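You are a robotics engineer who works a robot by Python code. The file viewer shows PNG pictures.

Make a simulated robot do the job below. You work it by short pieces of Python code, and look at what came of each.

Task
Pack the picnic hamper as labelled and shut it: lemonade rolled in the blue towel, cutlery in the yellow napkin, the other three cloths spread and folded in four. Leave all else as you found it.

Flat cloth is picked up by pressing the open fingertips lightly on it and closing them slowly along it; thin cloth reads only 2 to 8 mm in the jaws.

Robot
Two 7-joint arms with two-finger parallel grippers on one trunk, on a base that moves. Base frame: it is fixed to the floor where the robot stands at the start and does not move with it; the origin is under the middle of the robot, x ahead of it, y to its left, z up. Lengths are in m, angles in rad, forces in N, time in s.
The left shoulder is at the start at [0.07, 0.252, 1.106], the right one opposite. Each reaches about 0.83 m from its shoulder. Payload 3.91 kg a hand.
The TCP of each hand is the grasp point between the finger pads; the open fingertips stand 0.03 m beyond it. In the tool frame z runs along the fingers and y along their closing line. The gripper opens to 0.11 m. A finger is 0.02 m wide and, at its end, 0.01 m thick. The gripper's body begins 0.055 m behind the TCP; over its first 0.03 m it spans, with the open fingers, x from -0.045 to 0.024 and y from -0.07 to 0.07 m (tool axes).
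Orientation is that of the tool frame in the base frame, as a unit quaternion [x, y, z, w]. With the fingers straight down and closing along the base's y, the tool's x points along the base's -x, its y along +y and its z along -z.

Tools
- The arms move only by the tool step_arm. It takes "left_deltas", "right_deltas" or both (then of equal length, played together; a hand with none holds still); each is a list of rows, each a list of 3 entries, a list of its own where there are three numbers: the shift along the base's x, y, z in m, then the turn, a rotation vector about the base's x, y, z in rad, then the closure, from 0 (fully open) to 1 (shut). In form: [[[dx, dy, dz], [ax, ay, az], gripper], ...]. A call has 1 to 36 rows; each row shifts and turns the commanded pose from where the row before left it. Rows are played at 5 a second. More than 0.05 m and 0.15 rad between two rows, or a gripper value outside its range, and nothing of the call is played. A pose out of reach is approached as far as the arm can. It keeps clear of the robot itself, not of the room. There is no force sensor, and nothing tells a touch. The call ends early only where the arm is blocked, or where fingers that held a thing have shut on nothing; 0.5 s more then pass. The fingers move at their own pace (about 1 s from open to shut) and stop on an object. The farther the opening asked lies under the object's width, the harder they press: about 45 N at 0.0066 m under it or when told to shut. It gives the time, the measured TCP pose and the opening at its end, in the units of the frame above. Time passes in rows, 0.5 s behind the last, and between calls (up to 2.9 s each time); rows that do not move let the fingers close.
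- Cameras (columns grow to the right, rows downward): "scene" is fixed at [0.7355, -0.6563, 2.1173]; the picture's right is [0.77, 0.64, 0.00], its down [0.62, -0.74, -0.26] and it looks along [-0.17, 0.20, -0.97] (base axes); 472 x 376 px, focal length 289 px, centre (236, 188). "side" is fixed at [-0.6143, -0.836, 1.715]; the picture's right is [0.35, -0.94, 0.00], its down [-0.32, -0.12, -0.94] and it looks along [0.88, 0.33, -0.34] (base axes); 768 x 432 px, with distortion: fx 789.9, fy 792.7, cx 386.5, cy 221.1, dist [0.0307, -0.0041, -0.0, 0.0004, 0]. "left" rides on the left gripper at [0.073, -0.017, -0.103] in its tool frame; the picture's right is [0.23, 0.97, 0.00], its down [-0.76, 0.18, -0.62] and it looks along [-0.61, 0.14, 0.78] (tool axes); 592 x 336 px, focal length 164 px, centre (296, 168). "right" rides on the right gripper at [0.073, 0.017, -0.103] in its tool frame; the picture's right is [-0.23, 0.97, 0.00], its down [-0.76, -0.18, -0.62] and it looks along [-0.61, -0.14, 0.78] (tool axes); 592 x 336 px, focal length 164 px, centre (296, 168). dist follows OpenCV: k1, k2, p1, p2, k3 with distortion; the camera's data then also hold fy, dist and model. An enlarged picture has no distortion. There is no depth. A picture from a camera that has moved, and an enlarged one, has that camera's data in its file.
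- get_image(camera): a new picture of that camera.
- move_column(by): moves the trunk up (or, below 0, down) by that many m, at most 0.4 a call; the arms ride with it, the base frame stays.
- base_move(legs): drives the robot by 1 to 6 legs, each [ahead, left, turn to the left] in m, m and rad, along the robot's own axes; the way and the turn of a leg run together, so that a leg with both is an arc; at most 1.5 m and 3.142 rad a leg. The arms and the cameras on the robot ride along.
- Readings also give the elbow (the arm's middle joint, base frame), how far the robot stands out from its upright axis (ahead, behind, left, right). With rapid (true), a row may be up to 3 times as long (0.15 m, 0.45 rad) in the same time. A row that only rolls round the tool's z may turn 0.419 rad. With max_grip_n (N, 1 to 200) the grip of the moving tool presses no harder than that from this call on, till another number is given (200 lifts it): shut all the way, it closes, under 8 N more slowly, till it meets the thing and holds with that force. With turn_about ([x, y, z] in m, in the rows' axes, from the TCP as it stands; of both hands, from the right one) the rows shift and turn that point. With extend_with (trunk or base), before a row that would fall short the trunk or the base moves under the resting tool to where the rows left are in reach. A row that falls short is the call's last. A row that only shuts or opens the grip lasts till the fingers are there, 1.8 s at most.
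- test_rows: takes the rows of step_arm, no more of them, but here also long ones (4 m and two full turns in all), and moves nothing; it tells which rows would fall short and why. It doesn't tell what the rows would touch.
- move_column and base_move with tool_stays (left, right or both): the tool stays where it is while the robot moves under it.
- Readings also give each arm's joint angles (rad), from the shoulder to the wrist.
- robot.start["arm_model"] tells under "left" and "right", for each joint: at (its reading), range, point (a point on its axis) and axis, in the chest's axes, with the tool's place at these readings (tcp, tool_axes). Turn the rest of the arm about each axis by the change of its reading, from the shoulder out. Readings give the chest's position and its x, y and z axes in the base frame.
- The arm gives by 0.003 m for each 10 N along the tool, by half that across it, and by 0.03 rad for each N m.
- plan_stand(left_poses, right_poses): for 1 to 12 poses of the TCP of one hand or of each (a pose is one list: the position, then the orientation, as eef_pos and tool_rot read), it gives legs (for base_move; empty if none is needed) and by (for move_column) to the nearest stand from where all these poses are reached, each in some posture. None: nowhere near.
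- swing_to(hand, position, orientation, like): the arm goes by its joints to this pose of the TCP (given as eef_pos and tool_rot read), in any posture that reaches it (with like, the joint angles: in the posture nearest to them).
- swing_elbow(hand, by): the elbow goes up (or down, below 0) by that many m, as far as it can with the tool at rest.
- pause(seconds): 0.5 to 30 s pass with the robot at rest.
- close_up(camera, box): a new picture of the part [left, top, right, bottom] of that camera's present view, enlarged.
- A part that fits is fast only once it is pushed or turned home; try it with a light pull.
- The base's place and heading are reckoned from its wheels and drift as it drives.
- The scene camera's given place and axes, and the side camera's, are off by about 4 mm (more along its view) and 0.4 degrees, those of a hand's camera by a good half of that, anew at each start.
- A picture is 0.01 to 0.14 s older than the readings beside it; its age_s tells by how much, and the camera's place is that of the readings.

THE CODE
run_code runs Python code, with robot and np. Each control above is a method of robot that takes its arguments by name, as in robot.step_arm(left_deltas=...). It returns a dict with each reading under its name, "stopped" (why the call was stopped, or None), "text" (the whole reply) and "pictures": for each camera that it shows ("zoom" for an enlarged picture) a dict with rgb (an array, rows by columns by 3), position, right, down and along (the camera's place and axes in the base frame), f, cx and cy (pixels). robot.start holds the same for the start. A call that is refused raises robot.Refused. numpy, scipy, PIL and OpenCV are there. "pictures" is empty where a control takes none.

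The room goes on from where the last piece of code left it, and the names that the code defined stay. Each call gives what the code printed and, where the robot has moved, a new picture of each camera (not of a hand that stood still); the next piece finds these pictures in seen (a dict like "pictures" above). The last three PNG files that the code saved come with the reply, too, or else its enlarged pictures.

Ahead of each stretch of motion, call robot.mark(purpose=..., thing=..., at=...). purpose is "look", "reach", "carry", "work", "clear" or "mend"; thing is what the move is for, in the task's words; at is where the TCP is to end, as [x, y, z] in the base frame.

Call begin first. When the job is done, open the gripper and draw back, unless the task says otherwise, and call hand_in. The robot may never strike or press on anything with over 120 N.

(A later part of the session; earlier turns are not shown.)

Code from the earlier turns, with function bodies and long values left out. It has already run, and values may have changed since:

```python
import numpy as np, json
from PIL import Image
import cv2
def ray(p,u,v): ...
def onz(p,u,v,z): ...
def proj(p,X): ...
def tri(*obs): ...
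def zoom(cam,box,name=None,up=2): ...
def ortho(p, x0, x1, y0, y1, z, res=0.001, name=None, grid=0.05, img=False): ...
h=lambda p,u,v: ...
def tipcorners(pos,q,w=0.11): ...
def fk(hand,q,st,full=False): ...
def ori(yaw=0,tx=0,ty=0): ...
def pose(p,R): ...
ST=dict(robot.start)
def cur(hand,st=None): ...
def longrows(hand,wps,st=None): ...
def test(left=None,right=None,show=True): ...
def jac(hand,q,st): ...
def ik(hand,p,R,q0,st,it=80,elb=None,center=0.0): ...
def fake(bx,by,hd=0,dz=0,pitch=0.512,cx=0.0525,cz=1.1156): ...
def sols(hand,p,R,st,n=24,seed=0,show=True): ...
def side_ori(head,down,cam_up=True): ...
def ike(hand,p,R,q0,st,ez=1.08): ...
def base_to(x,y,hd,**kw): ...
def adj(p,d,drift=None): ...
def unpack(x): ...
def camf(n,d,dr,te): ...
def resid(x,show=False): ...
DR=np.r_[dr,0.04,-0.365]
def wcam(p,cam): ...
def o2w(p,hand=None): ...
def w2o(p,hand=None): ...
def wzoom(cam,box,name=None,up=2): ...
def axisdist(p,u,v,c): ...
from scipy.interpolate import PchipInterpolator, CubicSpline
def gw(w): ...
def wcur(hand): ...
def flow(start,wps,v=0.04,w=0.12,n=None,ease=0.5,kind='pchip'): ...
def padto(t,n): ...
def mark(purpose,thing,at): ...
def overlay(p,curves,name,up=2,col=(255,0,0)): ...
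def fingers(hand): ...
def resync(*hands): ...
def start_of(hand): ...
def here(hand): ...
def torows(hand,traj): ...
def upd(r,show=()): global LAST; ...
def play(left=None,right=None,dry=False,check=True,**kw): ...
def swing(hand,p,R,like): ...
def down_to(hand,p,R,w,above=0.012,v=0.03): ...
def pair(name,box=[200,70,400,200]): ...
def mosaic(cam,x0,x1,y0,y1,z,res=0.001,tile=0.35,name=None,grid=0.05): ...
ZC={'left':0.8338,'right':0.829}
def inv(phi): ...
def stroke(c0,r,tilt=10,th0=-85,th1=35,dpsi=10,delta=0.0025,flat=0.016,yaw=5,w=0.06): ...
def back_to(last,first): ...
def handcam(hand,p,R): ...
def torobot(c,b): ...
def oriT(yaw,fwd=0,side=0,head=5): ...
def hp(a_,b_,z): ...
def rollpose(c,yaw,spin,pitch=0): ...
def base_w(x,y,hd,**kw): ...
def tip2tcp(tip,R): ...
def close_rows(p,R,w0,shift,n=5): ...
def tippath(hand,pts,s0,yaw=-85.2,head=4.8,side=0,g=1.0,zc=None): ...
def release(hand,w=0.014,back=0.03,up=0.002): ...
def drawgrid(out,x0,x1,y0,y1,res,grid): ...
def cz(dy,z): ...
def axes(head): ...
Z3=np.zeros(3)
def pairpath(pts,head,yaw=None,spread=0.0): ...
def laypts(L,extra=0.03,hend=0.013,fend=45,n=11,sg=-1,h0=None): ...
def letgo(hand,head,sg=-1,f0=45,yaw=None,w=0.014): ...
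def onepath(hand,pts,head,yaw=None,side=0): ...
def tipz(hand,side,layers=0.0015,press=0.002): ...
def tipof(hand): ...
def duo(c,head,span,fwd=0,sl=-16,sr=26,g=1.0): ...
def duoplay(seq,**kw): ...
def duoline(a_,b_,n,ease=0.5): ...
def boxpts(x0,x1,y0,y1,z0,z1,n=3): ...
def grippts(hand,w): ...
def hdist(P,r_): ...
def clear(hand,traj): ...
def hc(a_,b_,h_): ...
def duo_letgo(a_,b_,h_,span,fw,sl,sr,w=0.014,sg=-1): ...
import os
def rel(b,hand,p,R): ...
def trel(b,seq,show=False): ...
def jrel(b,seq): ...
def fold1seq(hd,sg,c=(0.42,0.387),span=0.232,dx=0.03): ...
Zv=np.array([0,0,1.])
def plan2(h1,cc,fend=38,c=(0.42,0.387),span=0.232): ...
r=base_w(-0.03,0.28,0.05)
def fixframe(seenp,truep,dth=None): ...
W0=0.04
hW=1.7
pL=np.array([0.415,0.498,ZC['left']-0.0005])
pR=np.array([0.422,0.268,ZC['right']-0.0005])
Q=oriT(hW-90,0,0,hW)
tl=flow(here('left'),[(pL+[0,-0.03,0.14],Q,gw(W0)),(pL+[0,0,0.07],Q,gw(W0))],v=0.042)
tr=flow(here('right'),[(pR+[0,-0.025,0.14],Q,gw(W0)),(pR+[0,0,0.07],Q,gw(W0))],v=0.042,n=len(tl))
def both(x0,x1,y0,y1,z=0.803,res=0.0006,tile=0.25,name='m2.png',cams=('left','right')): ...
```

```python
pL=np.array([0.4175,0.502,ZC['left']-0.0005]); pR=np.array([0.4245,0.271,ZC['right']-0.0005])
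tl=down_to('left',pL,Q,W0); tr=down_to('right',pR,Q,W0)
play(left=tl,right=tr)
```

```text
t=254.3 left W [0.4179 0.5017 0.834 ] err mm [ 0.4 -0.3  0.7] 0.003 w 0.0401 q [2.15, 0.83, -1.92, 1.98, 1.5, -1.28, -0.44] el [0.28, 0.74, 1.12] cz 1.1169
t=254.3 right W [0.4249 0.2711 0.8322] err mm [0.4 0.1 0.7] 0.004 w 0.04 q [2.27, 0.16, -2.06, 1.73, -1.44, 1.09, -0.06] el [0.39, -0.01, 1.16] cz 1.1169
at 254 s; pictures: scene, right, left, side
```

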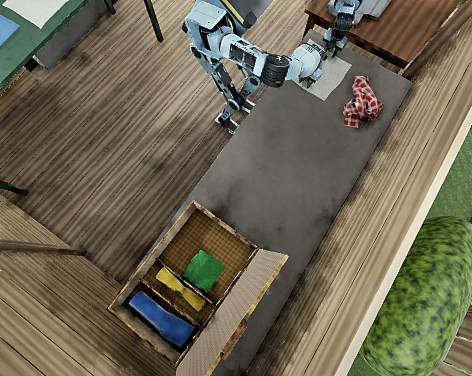

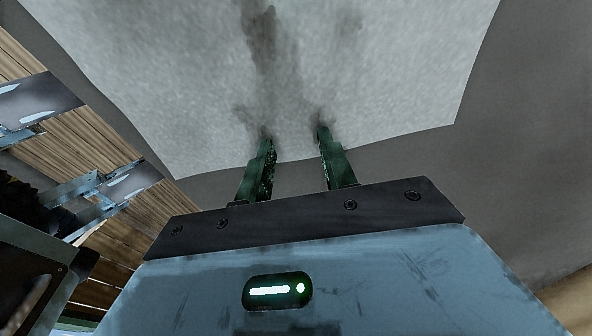

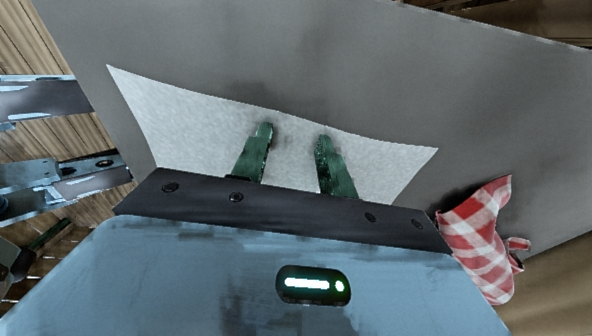

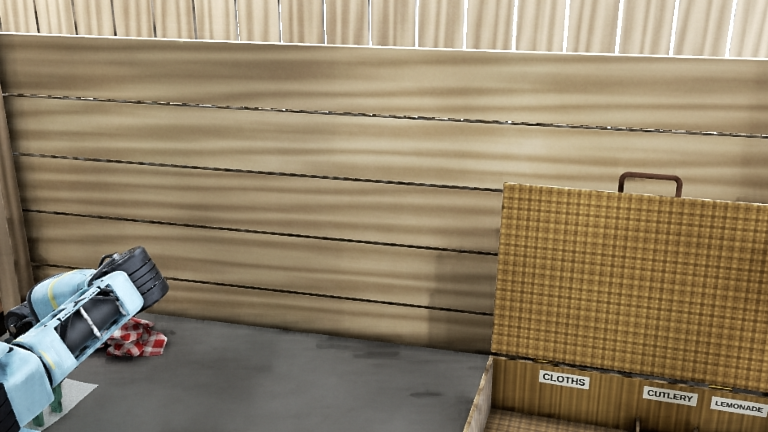

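```python
pL[2]=0.8320; pR[2]=0.8302
play(left=[(pL,Q,gw(W0))]+close_rows(pL,Q,W0,Z3,5),right=[(pR,Q,gw(W0))]+close_rows(pR,Q,W0,Z3,5))
_=pair('p.png',[200,70,400,200])
_=both(0.25,0.60,0.20,0.56)
```

```text
t=257.7 left W [0.4184 0.5015 0.8339] err mm [ 0.9 -0.5  1.9] 0.004 w 0.0016 q [2.15, 0.82, -1.92, 1.98, 1.5, -1.28, -0.45] el [0.28, 0.74, 1.12] cz 1.1168
t=257.7 right W [0.4247 0.2711 0.832 ] err mm [0.2 0.1 1.8] 0.004 w 0.0018 q [2.27, 0.16, -2.07, 1.73, -1.44, 1.09, -0.05] el [0.39, -0.01, 1.16] cz 1.1168
at 258 s; pictures: scene, right, left, side, p.png, m2.png
```

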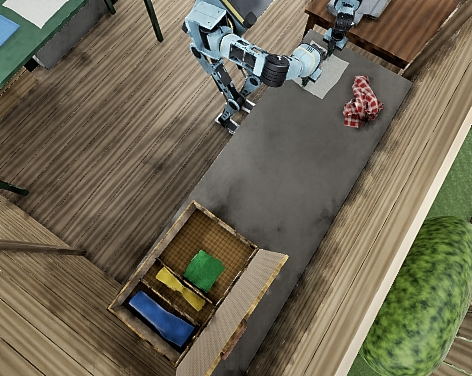

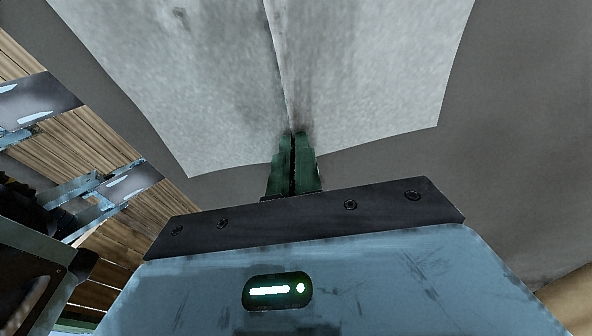

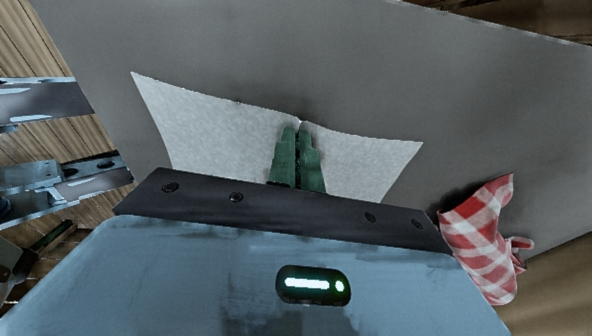

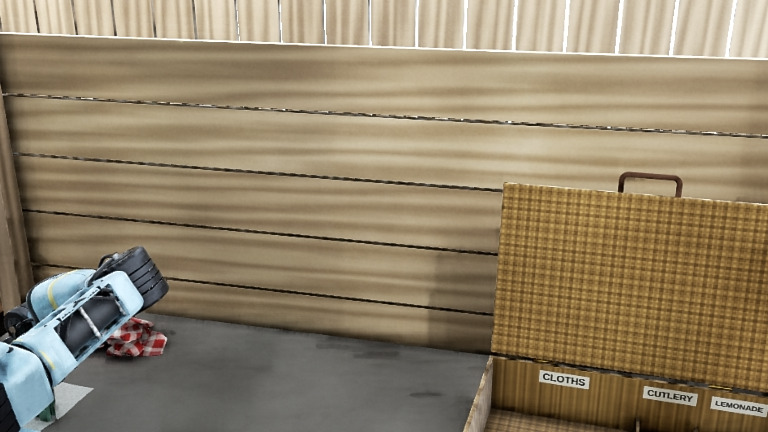

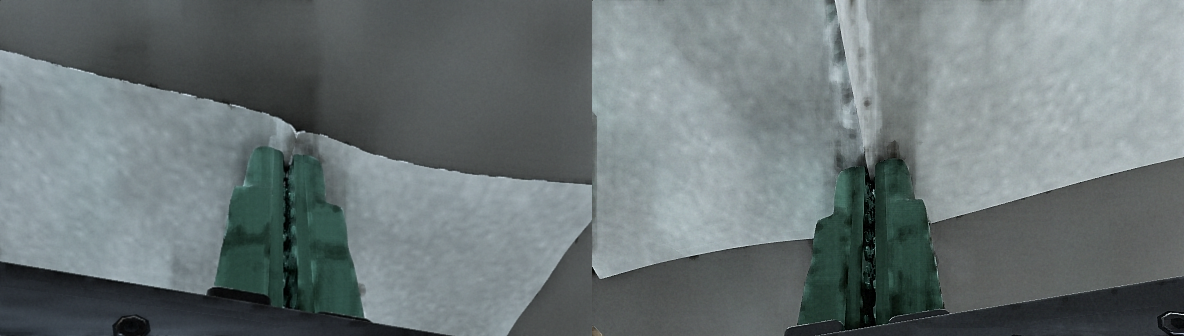

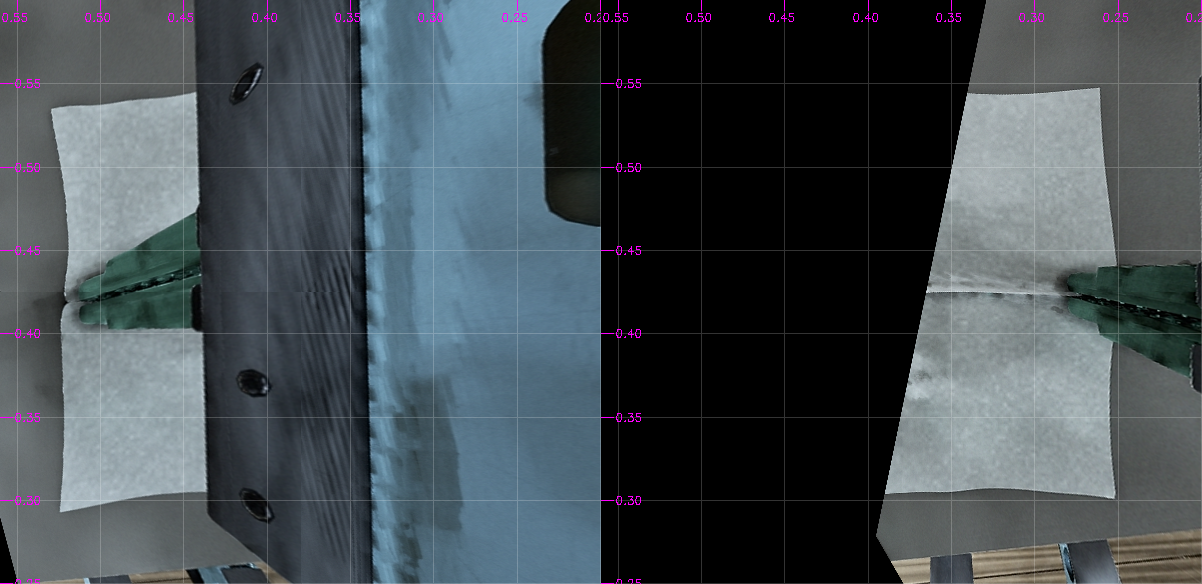

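```python
tl_,tr_=tipof('left'),tipof('right'); c=(tl_+tr_)/2; SP=float(np.linalg.norm((tl_-tr_)[:2])); print(c,SP)
h1=45; e1,e2=axes(h1); cc=np.array([0.47,0.235,0])
def duoflow(states,n,ease=0.5):
    "smooth path through several states (c,head,span,fwd,sl,sr[,g])"
    X=np.array([np.r_[s[0],s[1:]] for s in states],float)
    d=np.maximum(np.linalg.norm(np.diff(X[:,:3],axis=0),axis=1)+np.abs(np.radians(np.diff(X[:,3])))*X[1:,4]/2+np.abs(np.diff(X[:,4]))/2, np.radians(np.abs(np.diff(X[:,[3,5,6,7]],axis=0))).max(1)*0.3)
    T=np.r_[0,np.cumsum(d+1e-6)]; f=PchipInterpolator(T,X) if len(X)>2 else (lambda t:X[0]+(X[1]-X[0])*t/T[1])
    u=np.arange(1,n+1)/n; u=(1-ease*0.6)*u+ease*0.6*(u*u*(3-2*u))
    return [duo(x[:3],*x[3:]) for x in [f(t*T[-1]) for t in u]]
A0=([c[0],c[1],0],hW,SP,0,0,0); A1=([c[0],c[1],0.10],hW,SP+0.002,0,0,0); A2=([c[0]+0.01,c[1]-0.008,0.15],hW+4,SP+0.002,0,0,0)
A3=(cc+e1*0.09+Zv*0.14,h1,SP+0.002,0,0,0)
seq=duoflow([A0,A1,A2,A3],18,0.6)
A4=(cc-e1*0.055+Zv*0.016,h1,SP+0.002,38,0,0); A5=(cc-e1*0.067+Zv*0.013,h1,SP+0.002,40,0,0)
A3b=(cc+e1*0.087+Zv*0.128,h1,SP+0.002,2,0,0)
seq2=duoline(A3,A3b,1)+duoline(A3b,A4,10,0)+duoline(A4,A5,1)
if duoplay(seq+seq2,dry=True):
    mark('work','white cloth',seq2[-1][0][0]); duoplay(seq)
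    z4=wzoom('side',[0,270,260,432],'sd.png',up=1)
```

```text
[0.421  0.3865 0.8011] 0.2311060362690686
30 rows: every row is in reach
t=261.8 left W [0.4517 0.3806 0.9732] err mm [ 0.5 -0.5 -0.6] 0.008 w 0.0016 q [2.4, 0.48, -1.8, 1.78, 1.83, -1.44, 0.4] el [0.33, 0.64, 1.2] cz 1.1168
t=261.8 right W [0.6165 0.2158 0.9724] err mm [ 0.4 -0.5  0.4] 0.004 w 0.0018 q [2.28, 0.13, -1.83, 0.92, -1.27, 1.51, -1.54] el [0.39, 0.0, 1.17] cz 1.1168
at 262 s; pictures: scene, right, left, side, sd.png
```

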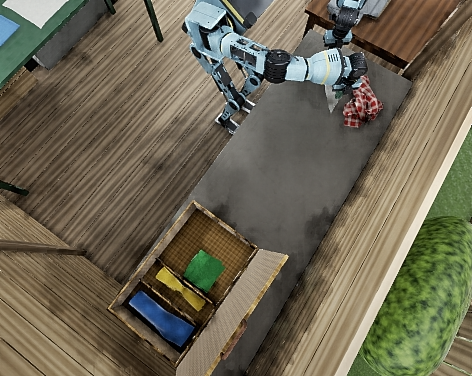

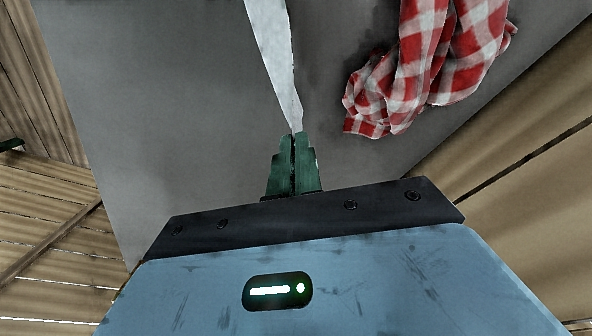

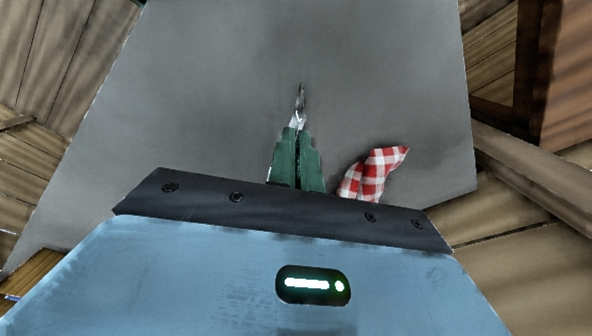

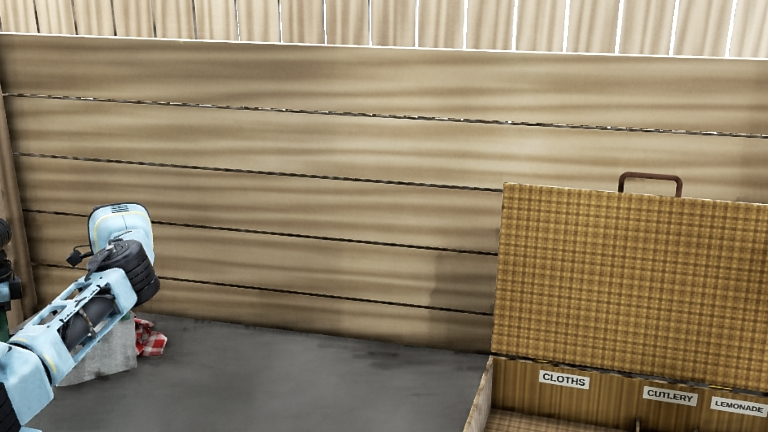

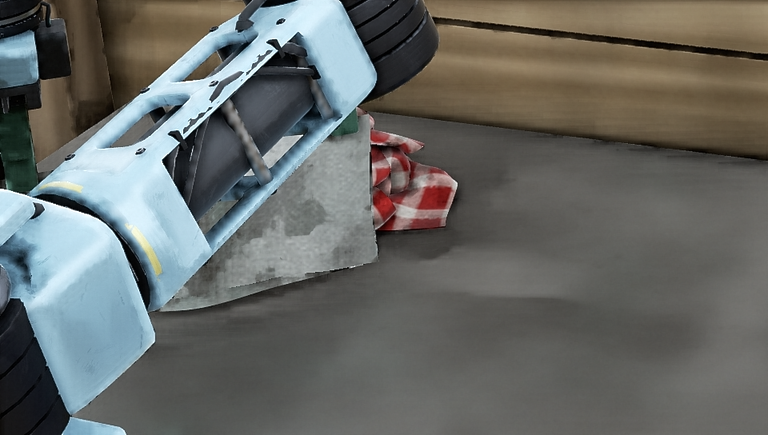

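```python
RED1=wzoom('right',[325,0,525,150],'r1.png',up=2)
duoplay(seq2)
_=pair('p.png',[180,20,500,220])
```

```text
t=265.5 left W [0.3271 0.2561 0.8395] err mm [ 0.5 -0.3 -0.2] 0.003 w 0.0016 q [2.18, -0.24, -2.02, 1.9, 1.34, -1.76, 1.32] el [0.36, 0.41, 1.13] cz 1.1183
t=265.5 right W [0.4915 0.0923 0.8386] err mm [0.1 0.8 0.7] 0.002 w 0.0018 q [2.06, 1.01, -1.97, 2.1, -2.26, 0.61, -0.87] el [0.27, -0.26, 1.09] cz 1.1183
at 266 s; pictures: scene, right, left, side, r1.png, p.png
```

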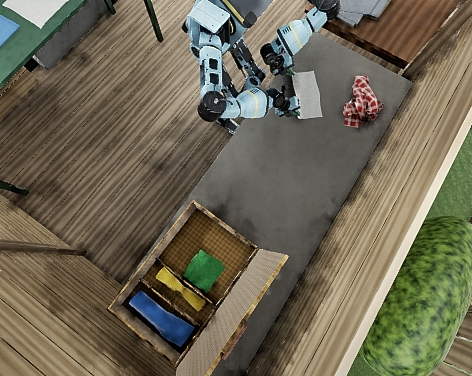

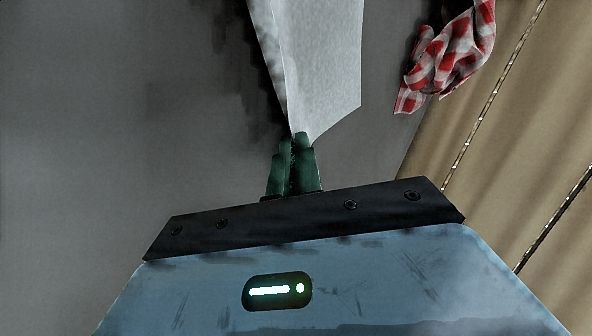

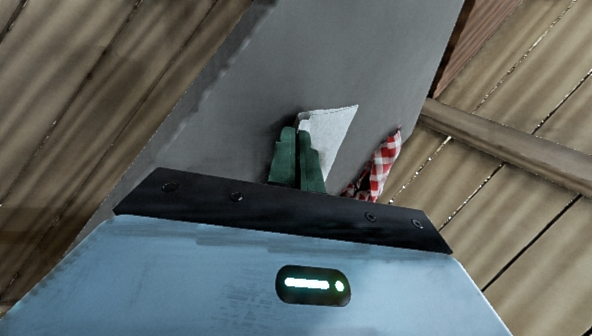

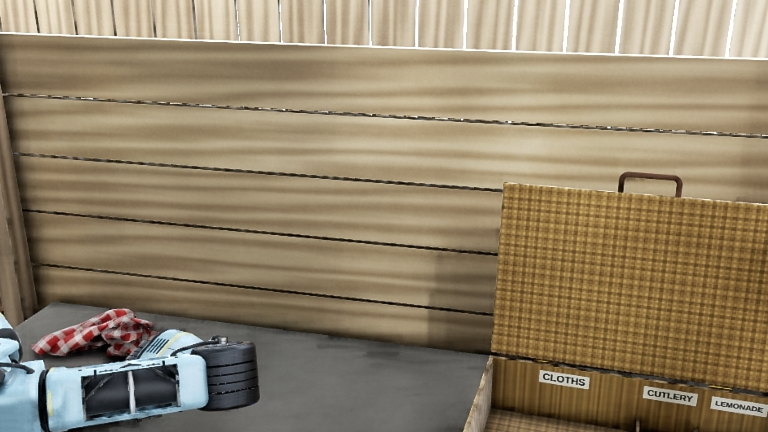

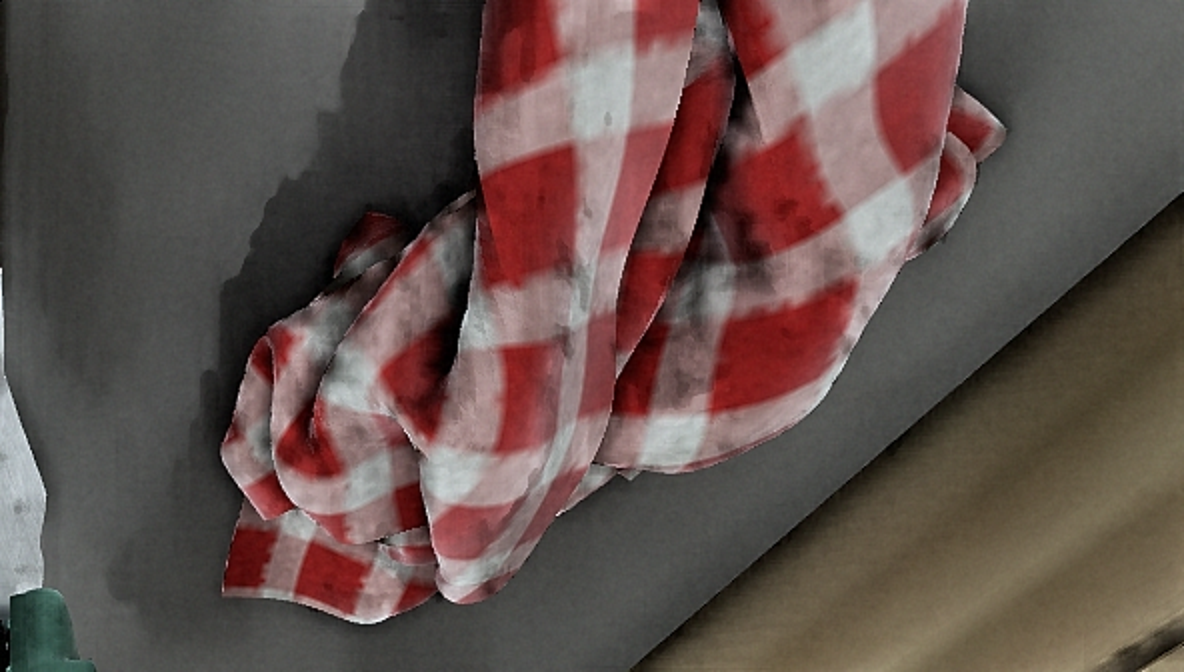

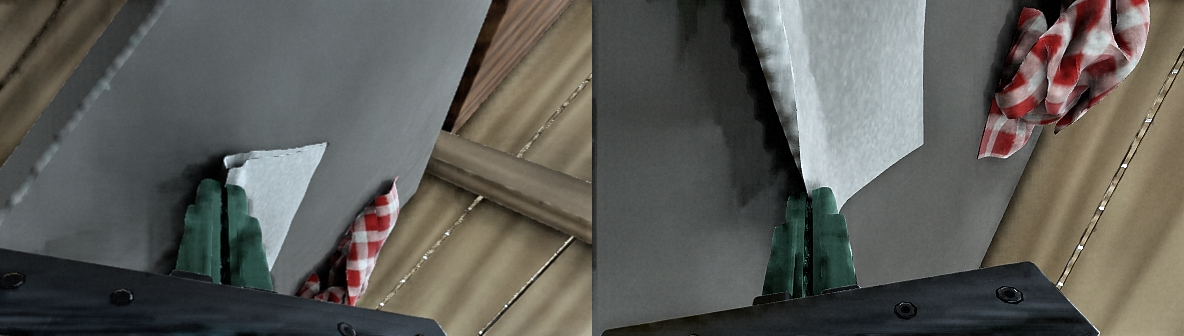

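```python
def letgo_states(c,head,span,fw,sl=0,sr=0,w=0.014,sg=-1):
    e1,_=axes(head); c=np.array(c,float); out=[]
    for d,dz,df in [(0,0.001,0),(0,0.003,0),(0.006,0.006,2),(0.014,0.012,7),(0.02,0.026,14),(0.02,0.045,21)]:
        out.append((c+e1*sg*d+Zv*dz,head,span,fw+sg*df,sl,sr,gw(w)))
    return out
LS=letgo_states(A5[0],h1,SP+0.002,40)
seq=[duo(*s) for s in LS]
S1=(cc-e1*0.03+Zv*0.10,12,0.205,4,-4,6,gw(0.03)); S2=(cc-e1*0.008+Zv*0.085,-45,0.10,0,-16,26,gw(0.04))
seq+=duoflow([LS[-1],S1,S2],16,0.4)
if duoplay(seq,dry=True):
    mark('clear','white cloth',seq[5][0][0]); duoplay(seq[:6]); mark('reach','white cloth',seq[-1][0][0]); duoplay(seq[6:])
    _=both(0.28,0.66,0.05,0.43,z=0.805,cams=('left','right','scene'),res=0.0007)
```

```text
22 rows: every row is in reach
t=267.4 left W [0.3194 0.248  0.8906] err mm [ 0.2 -1.   0.5] 0.005 w 0.0137 q [2.2, -0.01, -1.77, 2.0, 1.46, -1.64, 1.17] el [0.37, 0.48, 1.14] cz 1.1168
t=267.4 right W [0.4845 0.083  0.8889] err mm [ 0.5 -1.2  0.6] 0.005 w 0.0139 q [2.33, 0.88, -2.01, 2.04, -1.69, 0.98, -1.12] el [0.3, -0.23, 1.15] cz 1.1168
t=271.0 left W [0.5064 0.2701 0.9193] err mm [ 0.8 -0.5 -0.5] 0.007 w 0.0387 q [2.04, 0.16, -1.52, 1.23, 1.79, -1.54, -1.35] el [0.37, 0.54, 1.1] cz 1.1169
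t=271.0 right W [0.4201 0.1846 0.9177] err mm [ 0.4 -0.1  0.3] 0.008 w 0.0409 q [2.38, 0.69, -1.98, 2.26, -1.92, 0.96, 0.97] el [0.33, -0.18, 1.18] cz 1.1169
at 271 s; pictures: scene, right, left, side, m2.png
```

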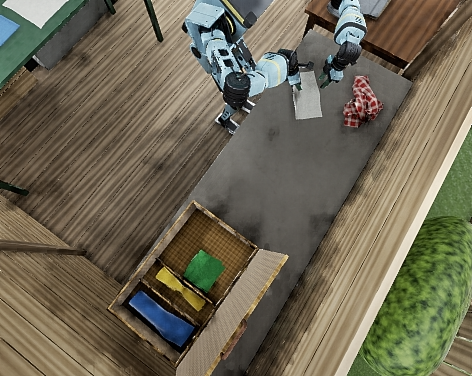

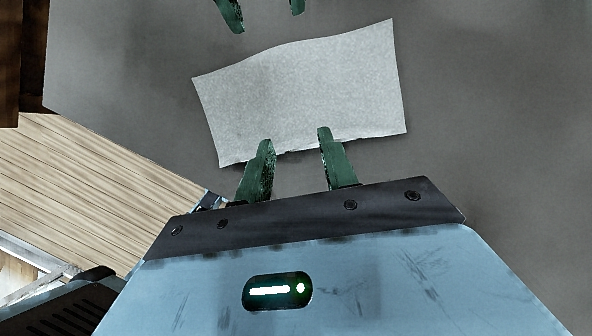

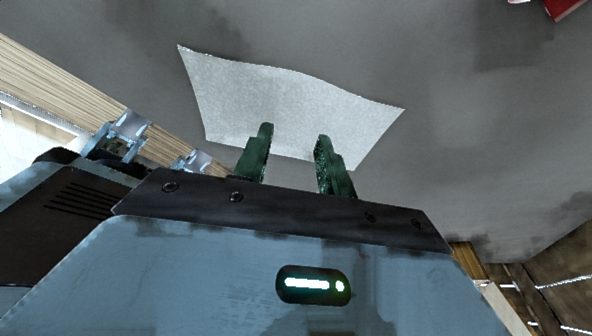

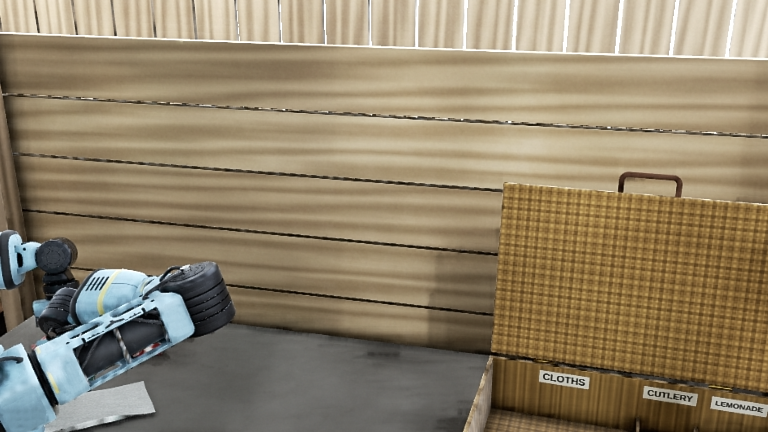

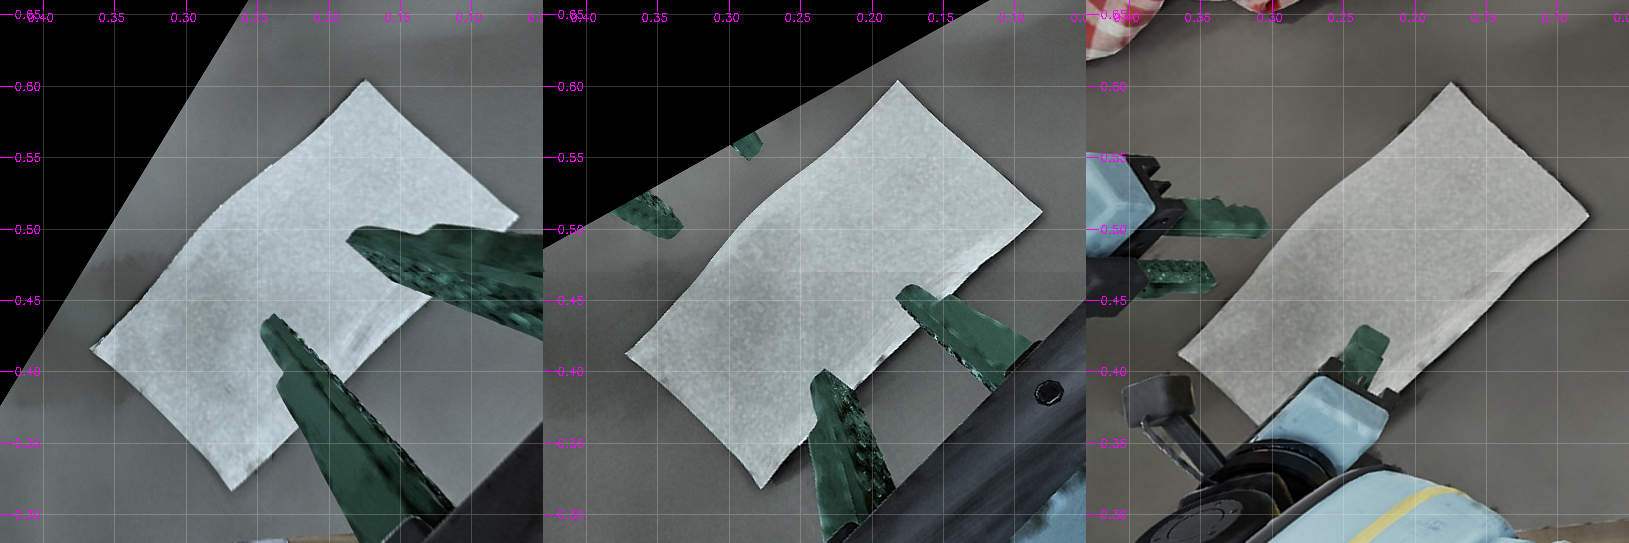

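```python
f1=np.array([0.514,0.275,0]); f2=np.array([0.415,0.179,0]); d=(f1-f2)/np.linalg.norm(f1-f2)
TL=f1-d*0.0225; TR=f2+d*0.0195; c2=(TL+TR)/2; SP2=float(np.linalg.norm(TL-TR)); h2=float(np.degrees(np.arctan2(d[1],d[0]))-90); print(c2,SP2,h2)
G=gw(0.04)
seq=duoflow([S2,(c2+Zv*0.03,h2,SP2,0,-16,26,G),(c2+Zv*0.012,h2,SP2,0,-16,26,G)],4,0.3)+[duo(c2+Zv*z_,h2,SP2,0,-16,26,G) for z_ in (0.005,0.0005)]
if duoplay(seq,dry=True): duoplay(seq)
```

```text
[0.46342315 0.22595578 0.        ] 0.09590213921473448 -45.88140399658214
6 rows: every row is in reach
t=272.7 left W [0.504  0.2646 0.8361] err mm [ 0.2 -0.5  0.8] 0.002 w 0.0387 q [1.93, 0.13, -1.6, 1.18, 1.73, -1.41, -1.4] el [0.37, 0.53, 1.05] cz 1.1171
t=272.7 right W [0.4202 0.1832 0.8337] err mm [ 0.6 -0.2  0.8] 0.005 w 0.0387 q [2.19, 0.65, -2.07, 2.21, -2.2, 0.92, 1.09] el [0.35, -0.17, 1.12] cz 1.1171
at 273 s; pictures: scene, right, left, side
```

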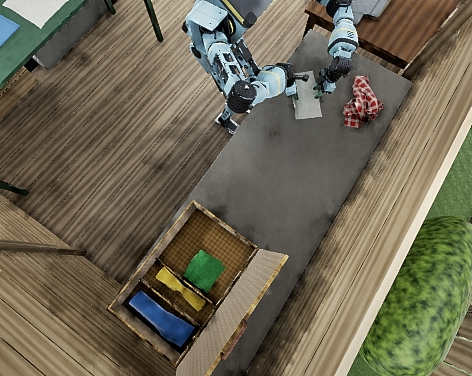

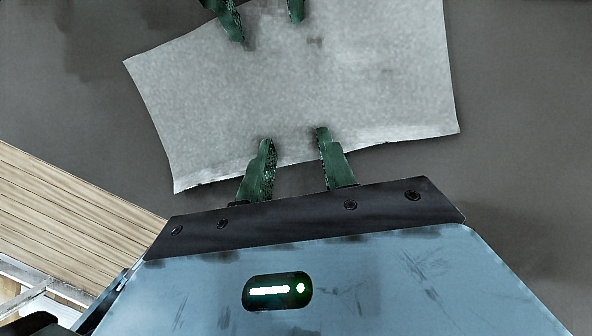

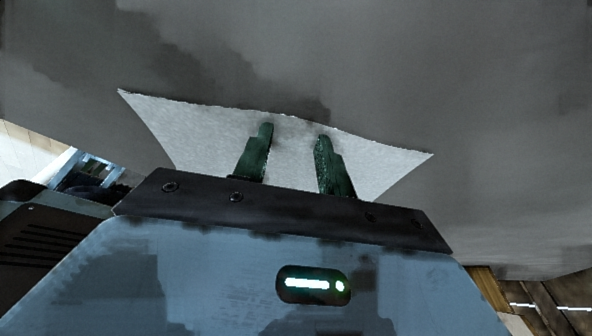

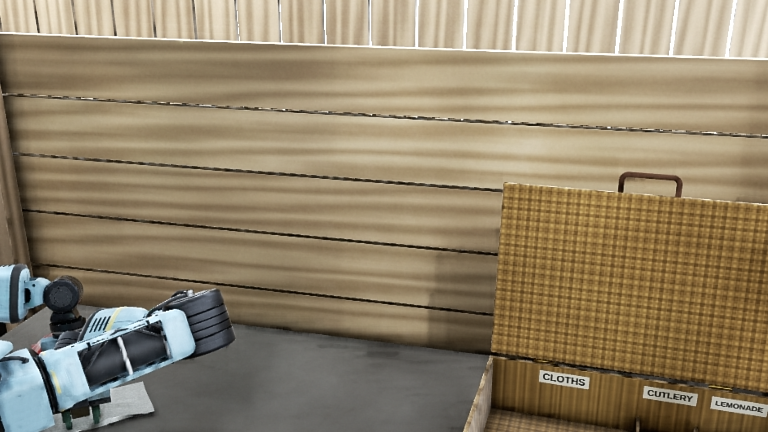

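```python
def press_close(PL,PR,w0,target=0.0018,n=5,maxextra=0.005):
    "PL,PR: (p,R) or None. lowers till the arm gives by about target, then closes"
    P={h_:[np.array(a[0],float),a[1]] for h_,a in(('left',PL),('right',PR)) if a}
    z0={h_:P[h_][0][2] for h_ in P}
    for it in range(3):
        play(**{h_:[(P[h_][0].copy(),P[h_][1],gw(w0))] for h_ in P})
        need={h_:target-(wcur(h_)[0][2]-P[h_][0][2]) for h_ in P}
        for h_ in P:
            if need[h_]>0.0003: P[h_][0][2]=max(P[h_][0][2]-need[h_],z0[h_]-maxextra)
        if max(need.values())<0.0009: break
    play(**{h_:close_rows(P[h_][0],P[h_][1],w0,Z3,n) for h_ in P})
s=duo(c2+Zv*-0.001,h2,SP2,0,-16,26,G)
press_close(s[0][:2],s[1][:2],0.04)
_=pair('p.png',[200,20,400,200])
_=both(0.28,0.66,0.05,0.43,z=0.805,cams=('left','right'),res=0.0007)
```

```text
t=273.2 left W [0.504  0.2646 0.836 ] err mm [ 0.2 -0.5  2.2] 0.004 w 0.0385 q [1.92, 0.13, -1.6, 1.18, 1.72, -1.41, -1.4] el [0.37, 0.53, 1.05] cz 1.1174
t=273.2 right W [0.42   0.1833 0.8336] err mm [ 0.4 -0.1  2.2] 0.006 w 0.0387 q [2.19, 0.65, -2.07, 2.21, -2.21, 0.92, 1.09] el [0.35, -0.17, 1.12] cz 1.1174
t=276.4 left W [0.5039 0.2641 0.8359] err mm [ 0.1 -1.   2.1] 0.007 w 0.0079 q [1.92, 0.13, -1.6, 1.19, 1.72, -1.41, -1.4] el [0.37, 0.53, 1.05] cz 1.1174
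t=276.4 right W [0.4203 0.1832 0.8337] err mm [ 0.7 -0.2  2.3] 0.002 w 0.0016 q [2.19, 0.65, -2.07, 2.2, -2.2, 0.91, 1.08] el [0.35, -0.17, 1.12] cz 1.1174
at 276 s; pictures: scene, right, left, side, p.png, m2.png
```

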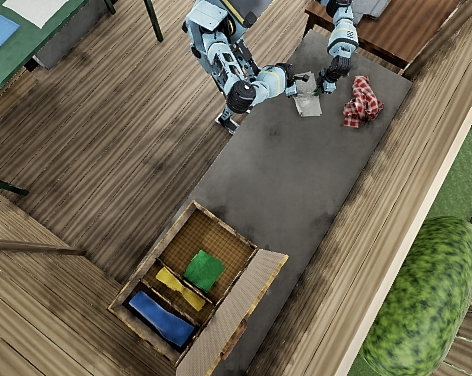

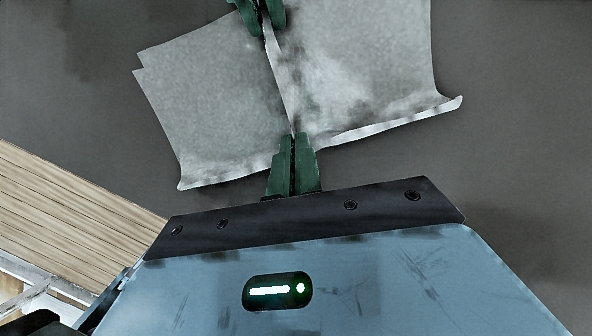

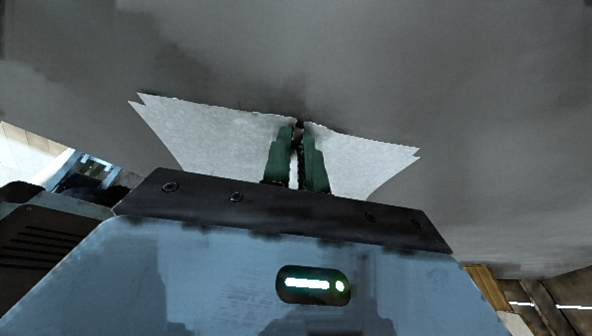

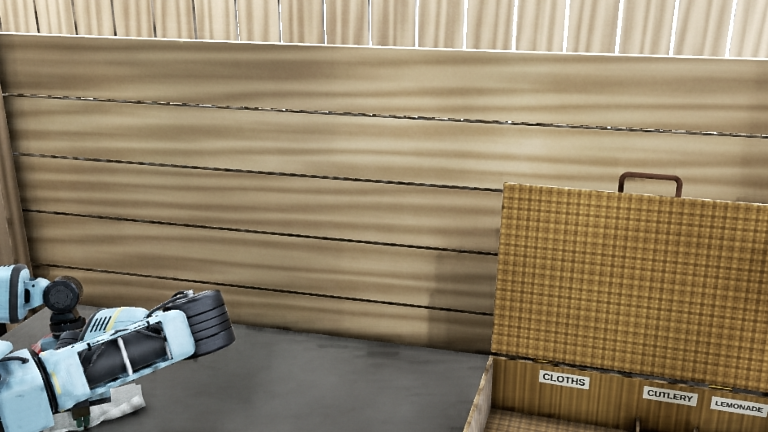

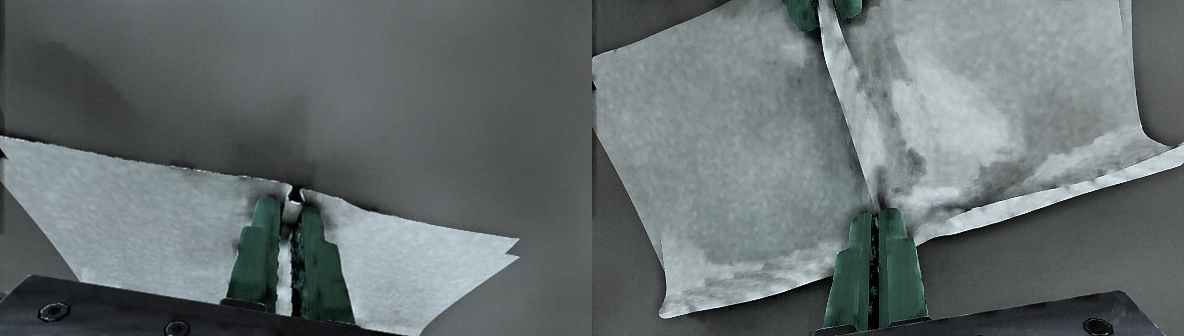

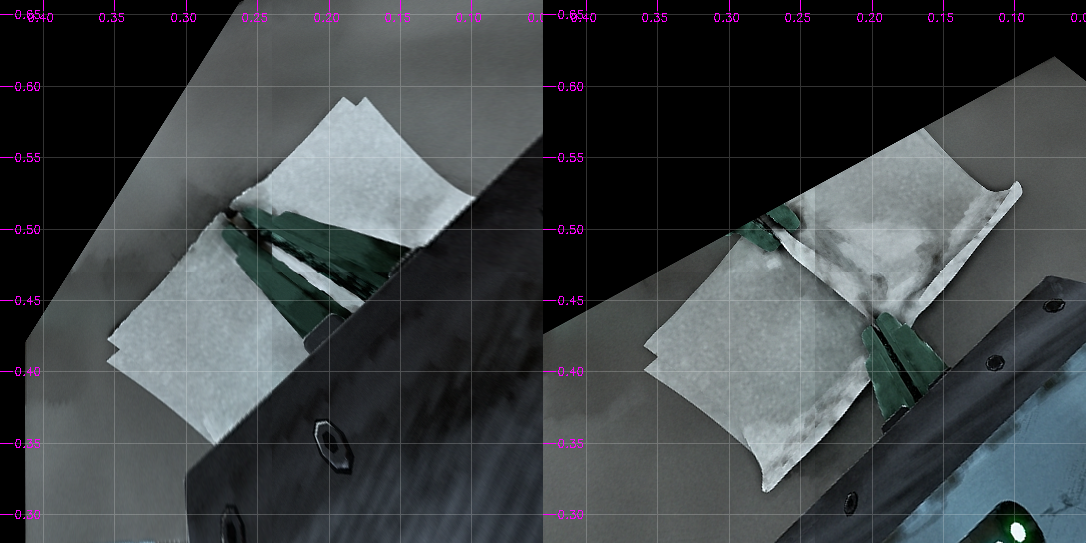

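```python
z1=wzoom('left',[265,105,335,165]); z2=wzoom('right',[225,0,315,60]); z3=wzoom('right',[255,100,345,160]); z4=wzoom('side',[50,385,160,432]); z5=wzoom('scene',[280,60,340,125])
def sheet(zs,name,h=420,per=3):
    ims=[cv2.resize(z['rgb'] if isinstance(z,dict) else z,None,fx=h/(z['rgb'] if isinstance(z,dict) else z).shape[0],fy=h/(z['rgb'] if isinstance(z,dict) else z).shape[0],interpolation=cv2.INTER_CUBIC)[:h] for z in zs]
    rows=[np.hstack(ims[i:i+per]) for i in range(0,len(ims),per)]; W=max(r.shape[1] for r in rows)
    Image.fromarray(np.vstack([np.pad(r,((0,0),(0,W-r.shape[1]),(0,0))) for r in rows])).save(name)
sheet([z1,z2,z3,z4,z5],'sh.png')
```

```text
at 276 s; pictures: none, as the robot has not moved
```

View /workdir/runs/start0/sh.png

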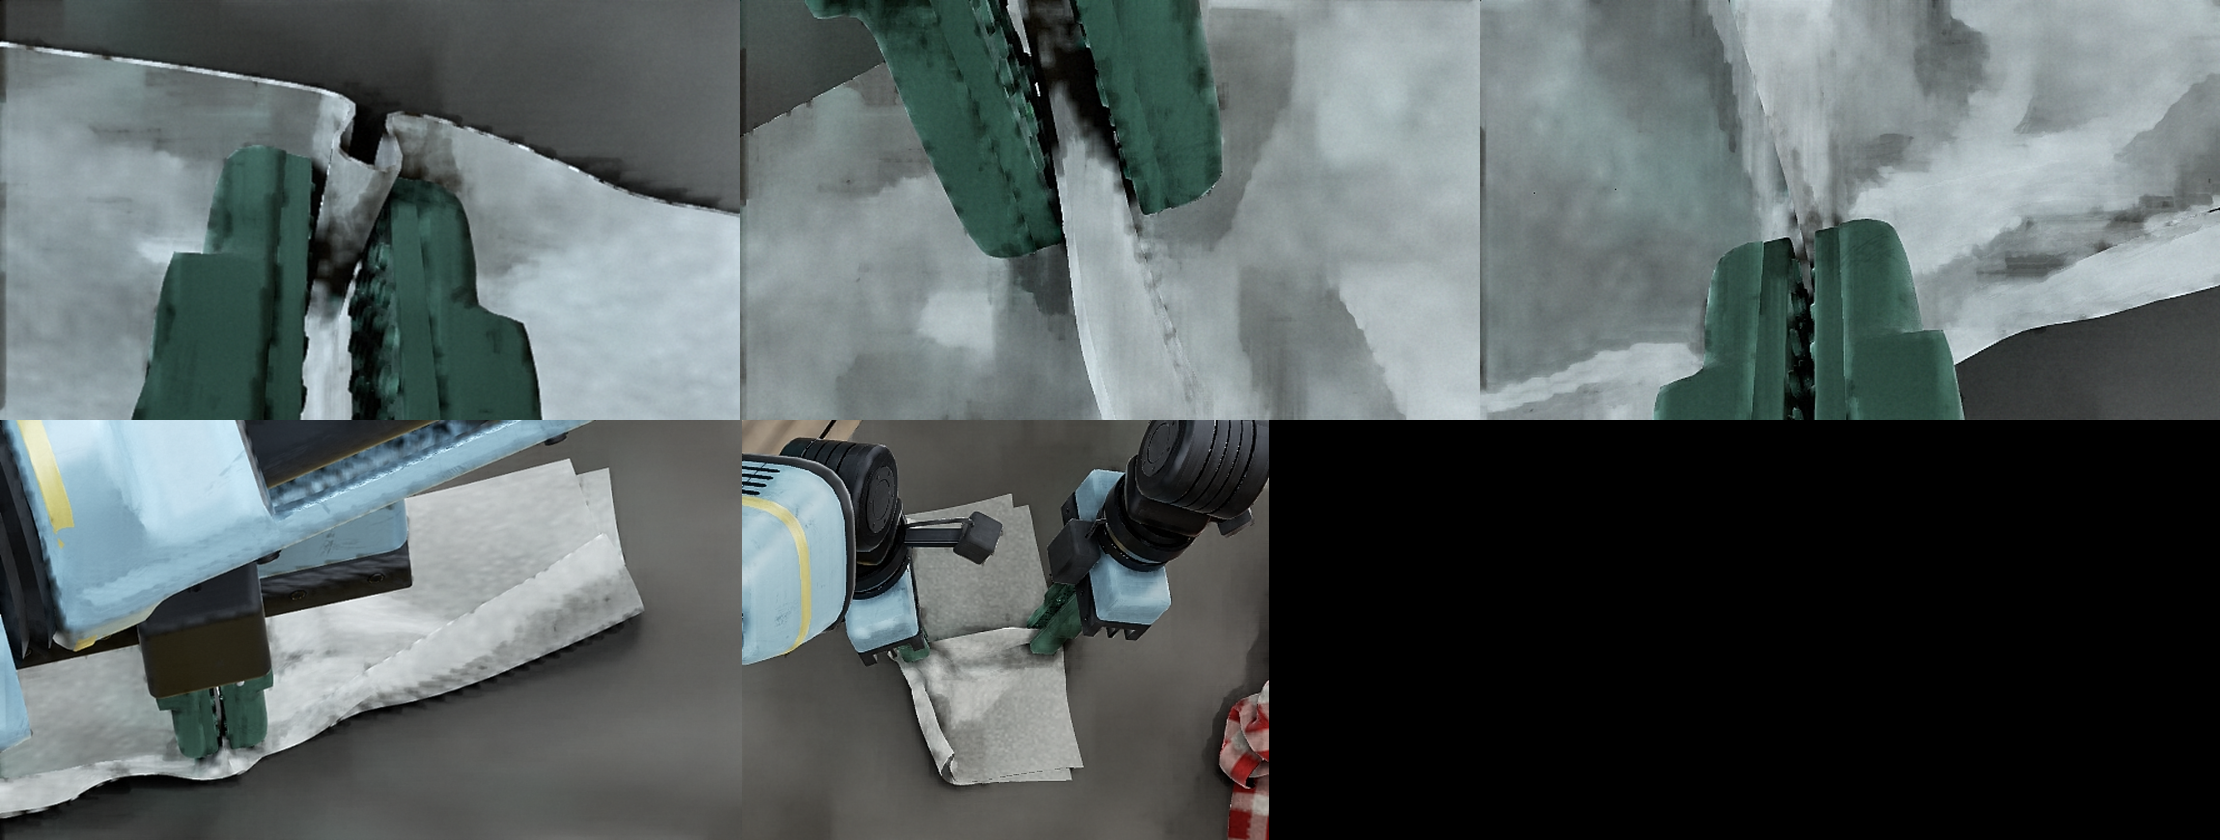

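```python
mark('work','white cloth',duo(c2+Zv*0.15,h2,SP2,0,-16,26)[0][0])
seq=[duo(c2+Zv*z_,h2,SP2,0,-16,26) for z_ in (0.004,0.014,0.027,0.04)]
duoplay(seq)
z1=wzoom('left',[200,70,400,190]); z2=wzoom('right',[150,0,450,190]); z4=wzoom('side',[40,360,170,432]); z5=wzoom('scene',[280,60,340,125])
sheet([z1,z2,z4,z5],'sh1.png',h=440,per=2)
```

```text
t=277.7 left W [0.5035 0.2649 0.8743] err mm [-0.3 -0.2 -0.5] 0.004 w 0.0079 q [1.98, 0.15, -1.56, 1.22, 1.74, -1.47, -1.37] el [0.37, 0.54, 1.07] cz 1.1173
t=277.7 right W [0.4203 0.1827 0.8731] err mm [ 0.7 -0.7  0.7] 0.005 w 0.0016 q [2.29, 0.67, -2.04, 2.24, -2.07, 0.93, 1.04] el [0.34, -0.17, 1.15] cz 1.1173
at 278 s; pictures: scene, right, left, side, sh1.png
```

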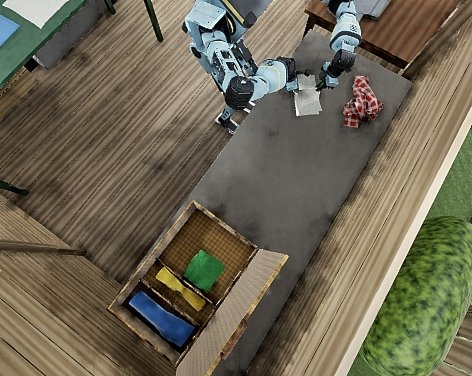

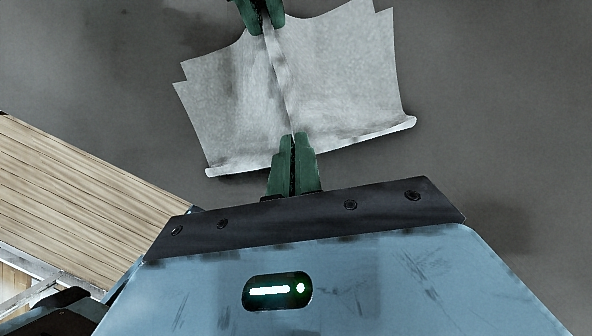

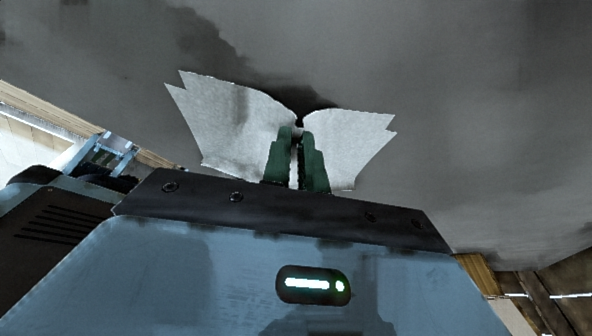

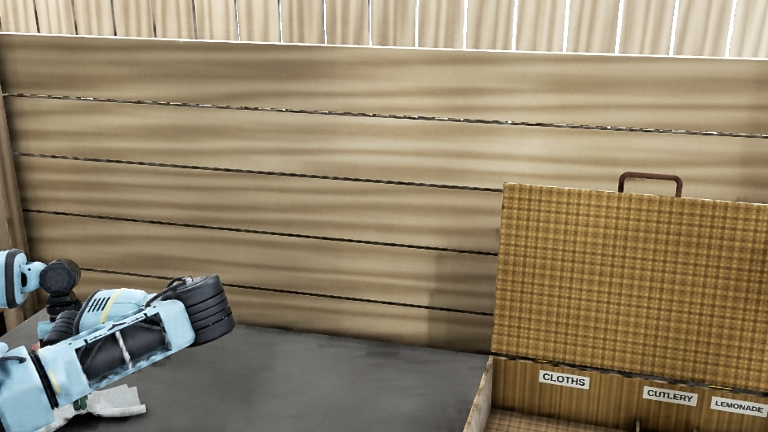

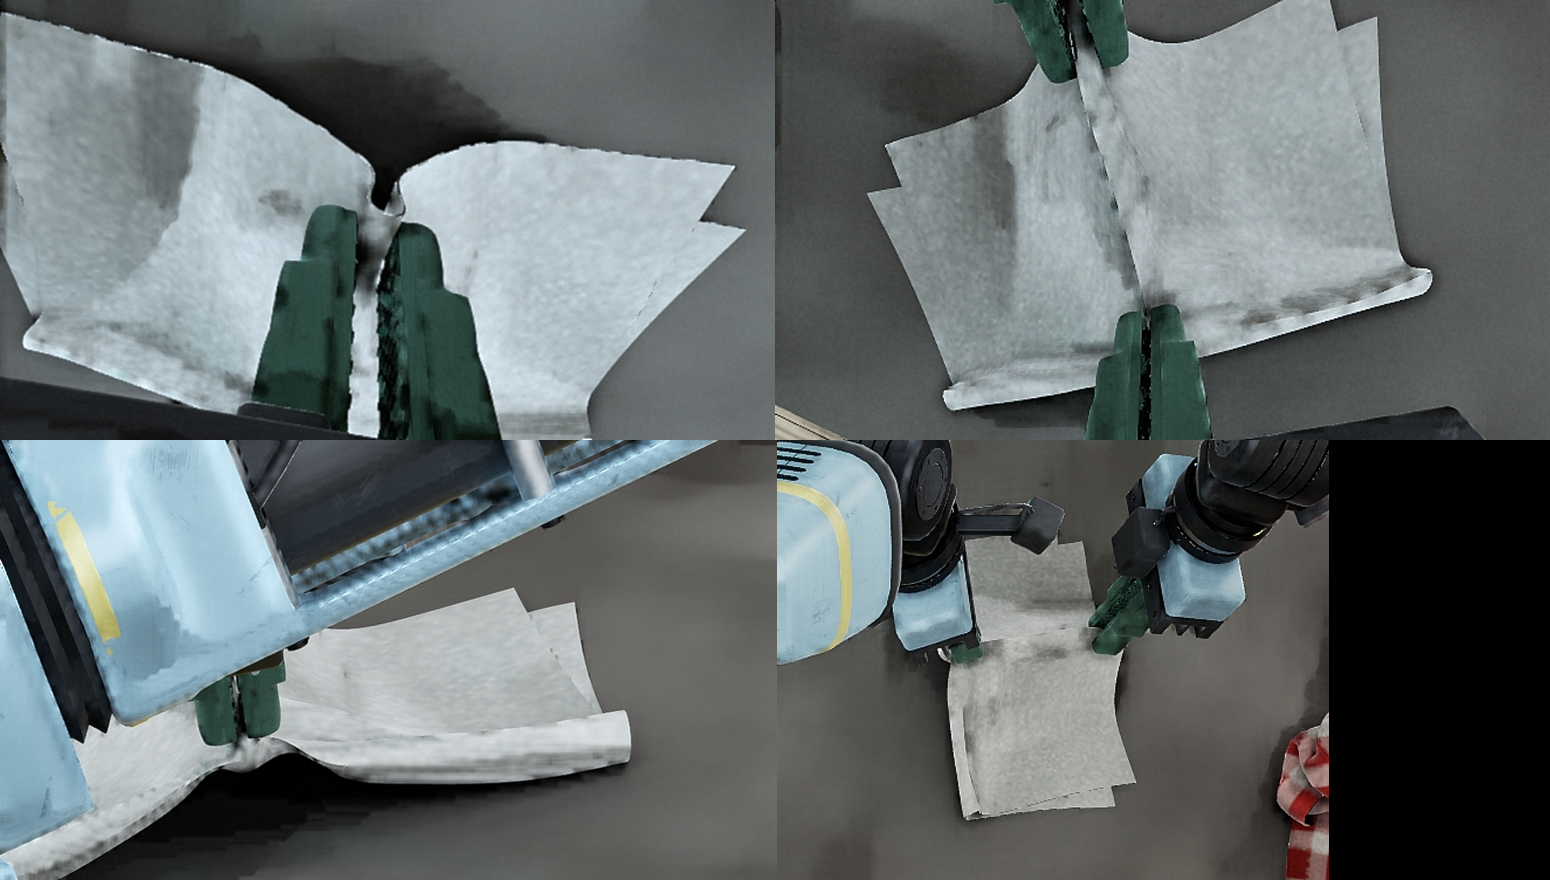

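```python
bw=o2w([ST['robot x, y, heading'][0],ST['robot x, y, heading'][1],0]); hb=np.degrees(ST['robot x, y, heading'][2]+DR[2]); print(bw,hb)
e1b,e2b=axes(hb); cend=bw+e1b*0.49-e2b*0.05
C0=(c2+Zv*0.04,h2,SP2,0,-16,26); C1=(c2+Zv*0.15,h2,SP2+0.003,0,-16,26); C2=(cend+Zv*0.285,hb,SP2+0.003,8,-16,26)
seq=duoflow([C0,C1,C2],16,0.5)
if duoplay(seq,dry=True):
    mark('carry','white cloth',hp(0.15,0.15,0.86)); duoplay(seq)
    z1=wzoom('left',[200,20,400,190]); z2=wzoom('right',[190,0,400,190]); z4=wzoom('side',[0,220,220,400]); z5=wzoom('scene',[270,40,350,125])
    sheet([z1,z2,z4,z5],'sh2.png',h=440,per=2)
```

```text
[-0.02953127  0.25550513  0.        ] 3.3818310786357233
16 rows: every row is in reach
t=281.4 left W [0.4551 0.2913 1.1189] err mm [-0.  -0.5 -0.6] 0.007 w 0.0077 q [2.44, 0.37, -1.44, 1.66, 1.86, -1.48, -0.24] el [0.34, 0.61, 1.22] cz 1.1168
t=281.4 right W [0.463  0.1721 1.1172] err mm [0.5 0.3 0. ] 0.004 w 0.0016 q [2.52, 0.74, -1.6, 1.86, -1.11, 1.26, -0.47] el [0.31, -0.19, 1.22] cz 1.1168
at 283 s; pictures: scene, right, left, side, sh2.png
```

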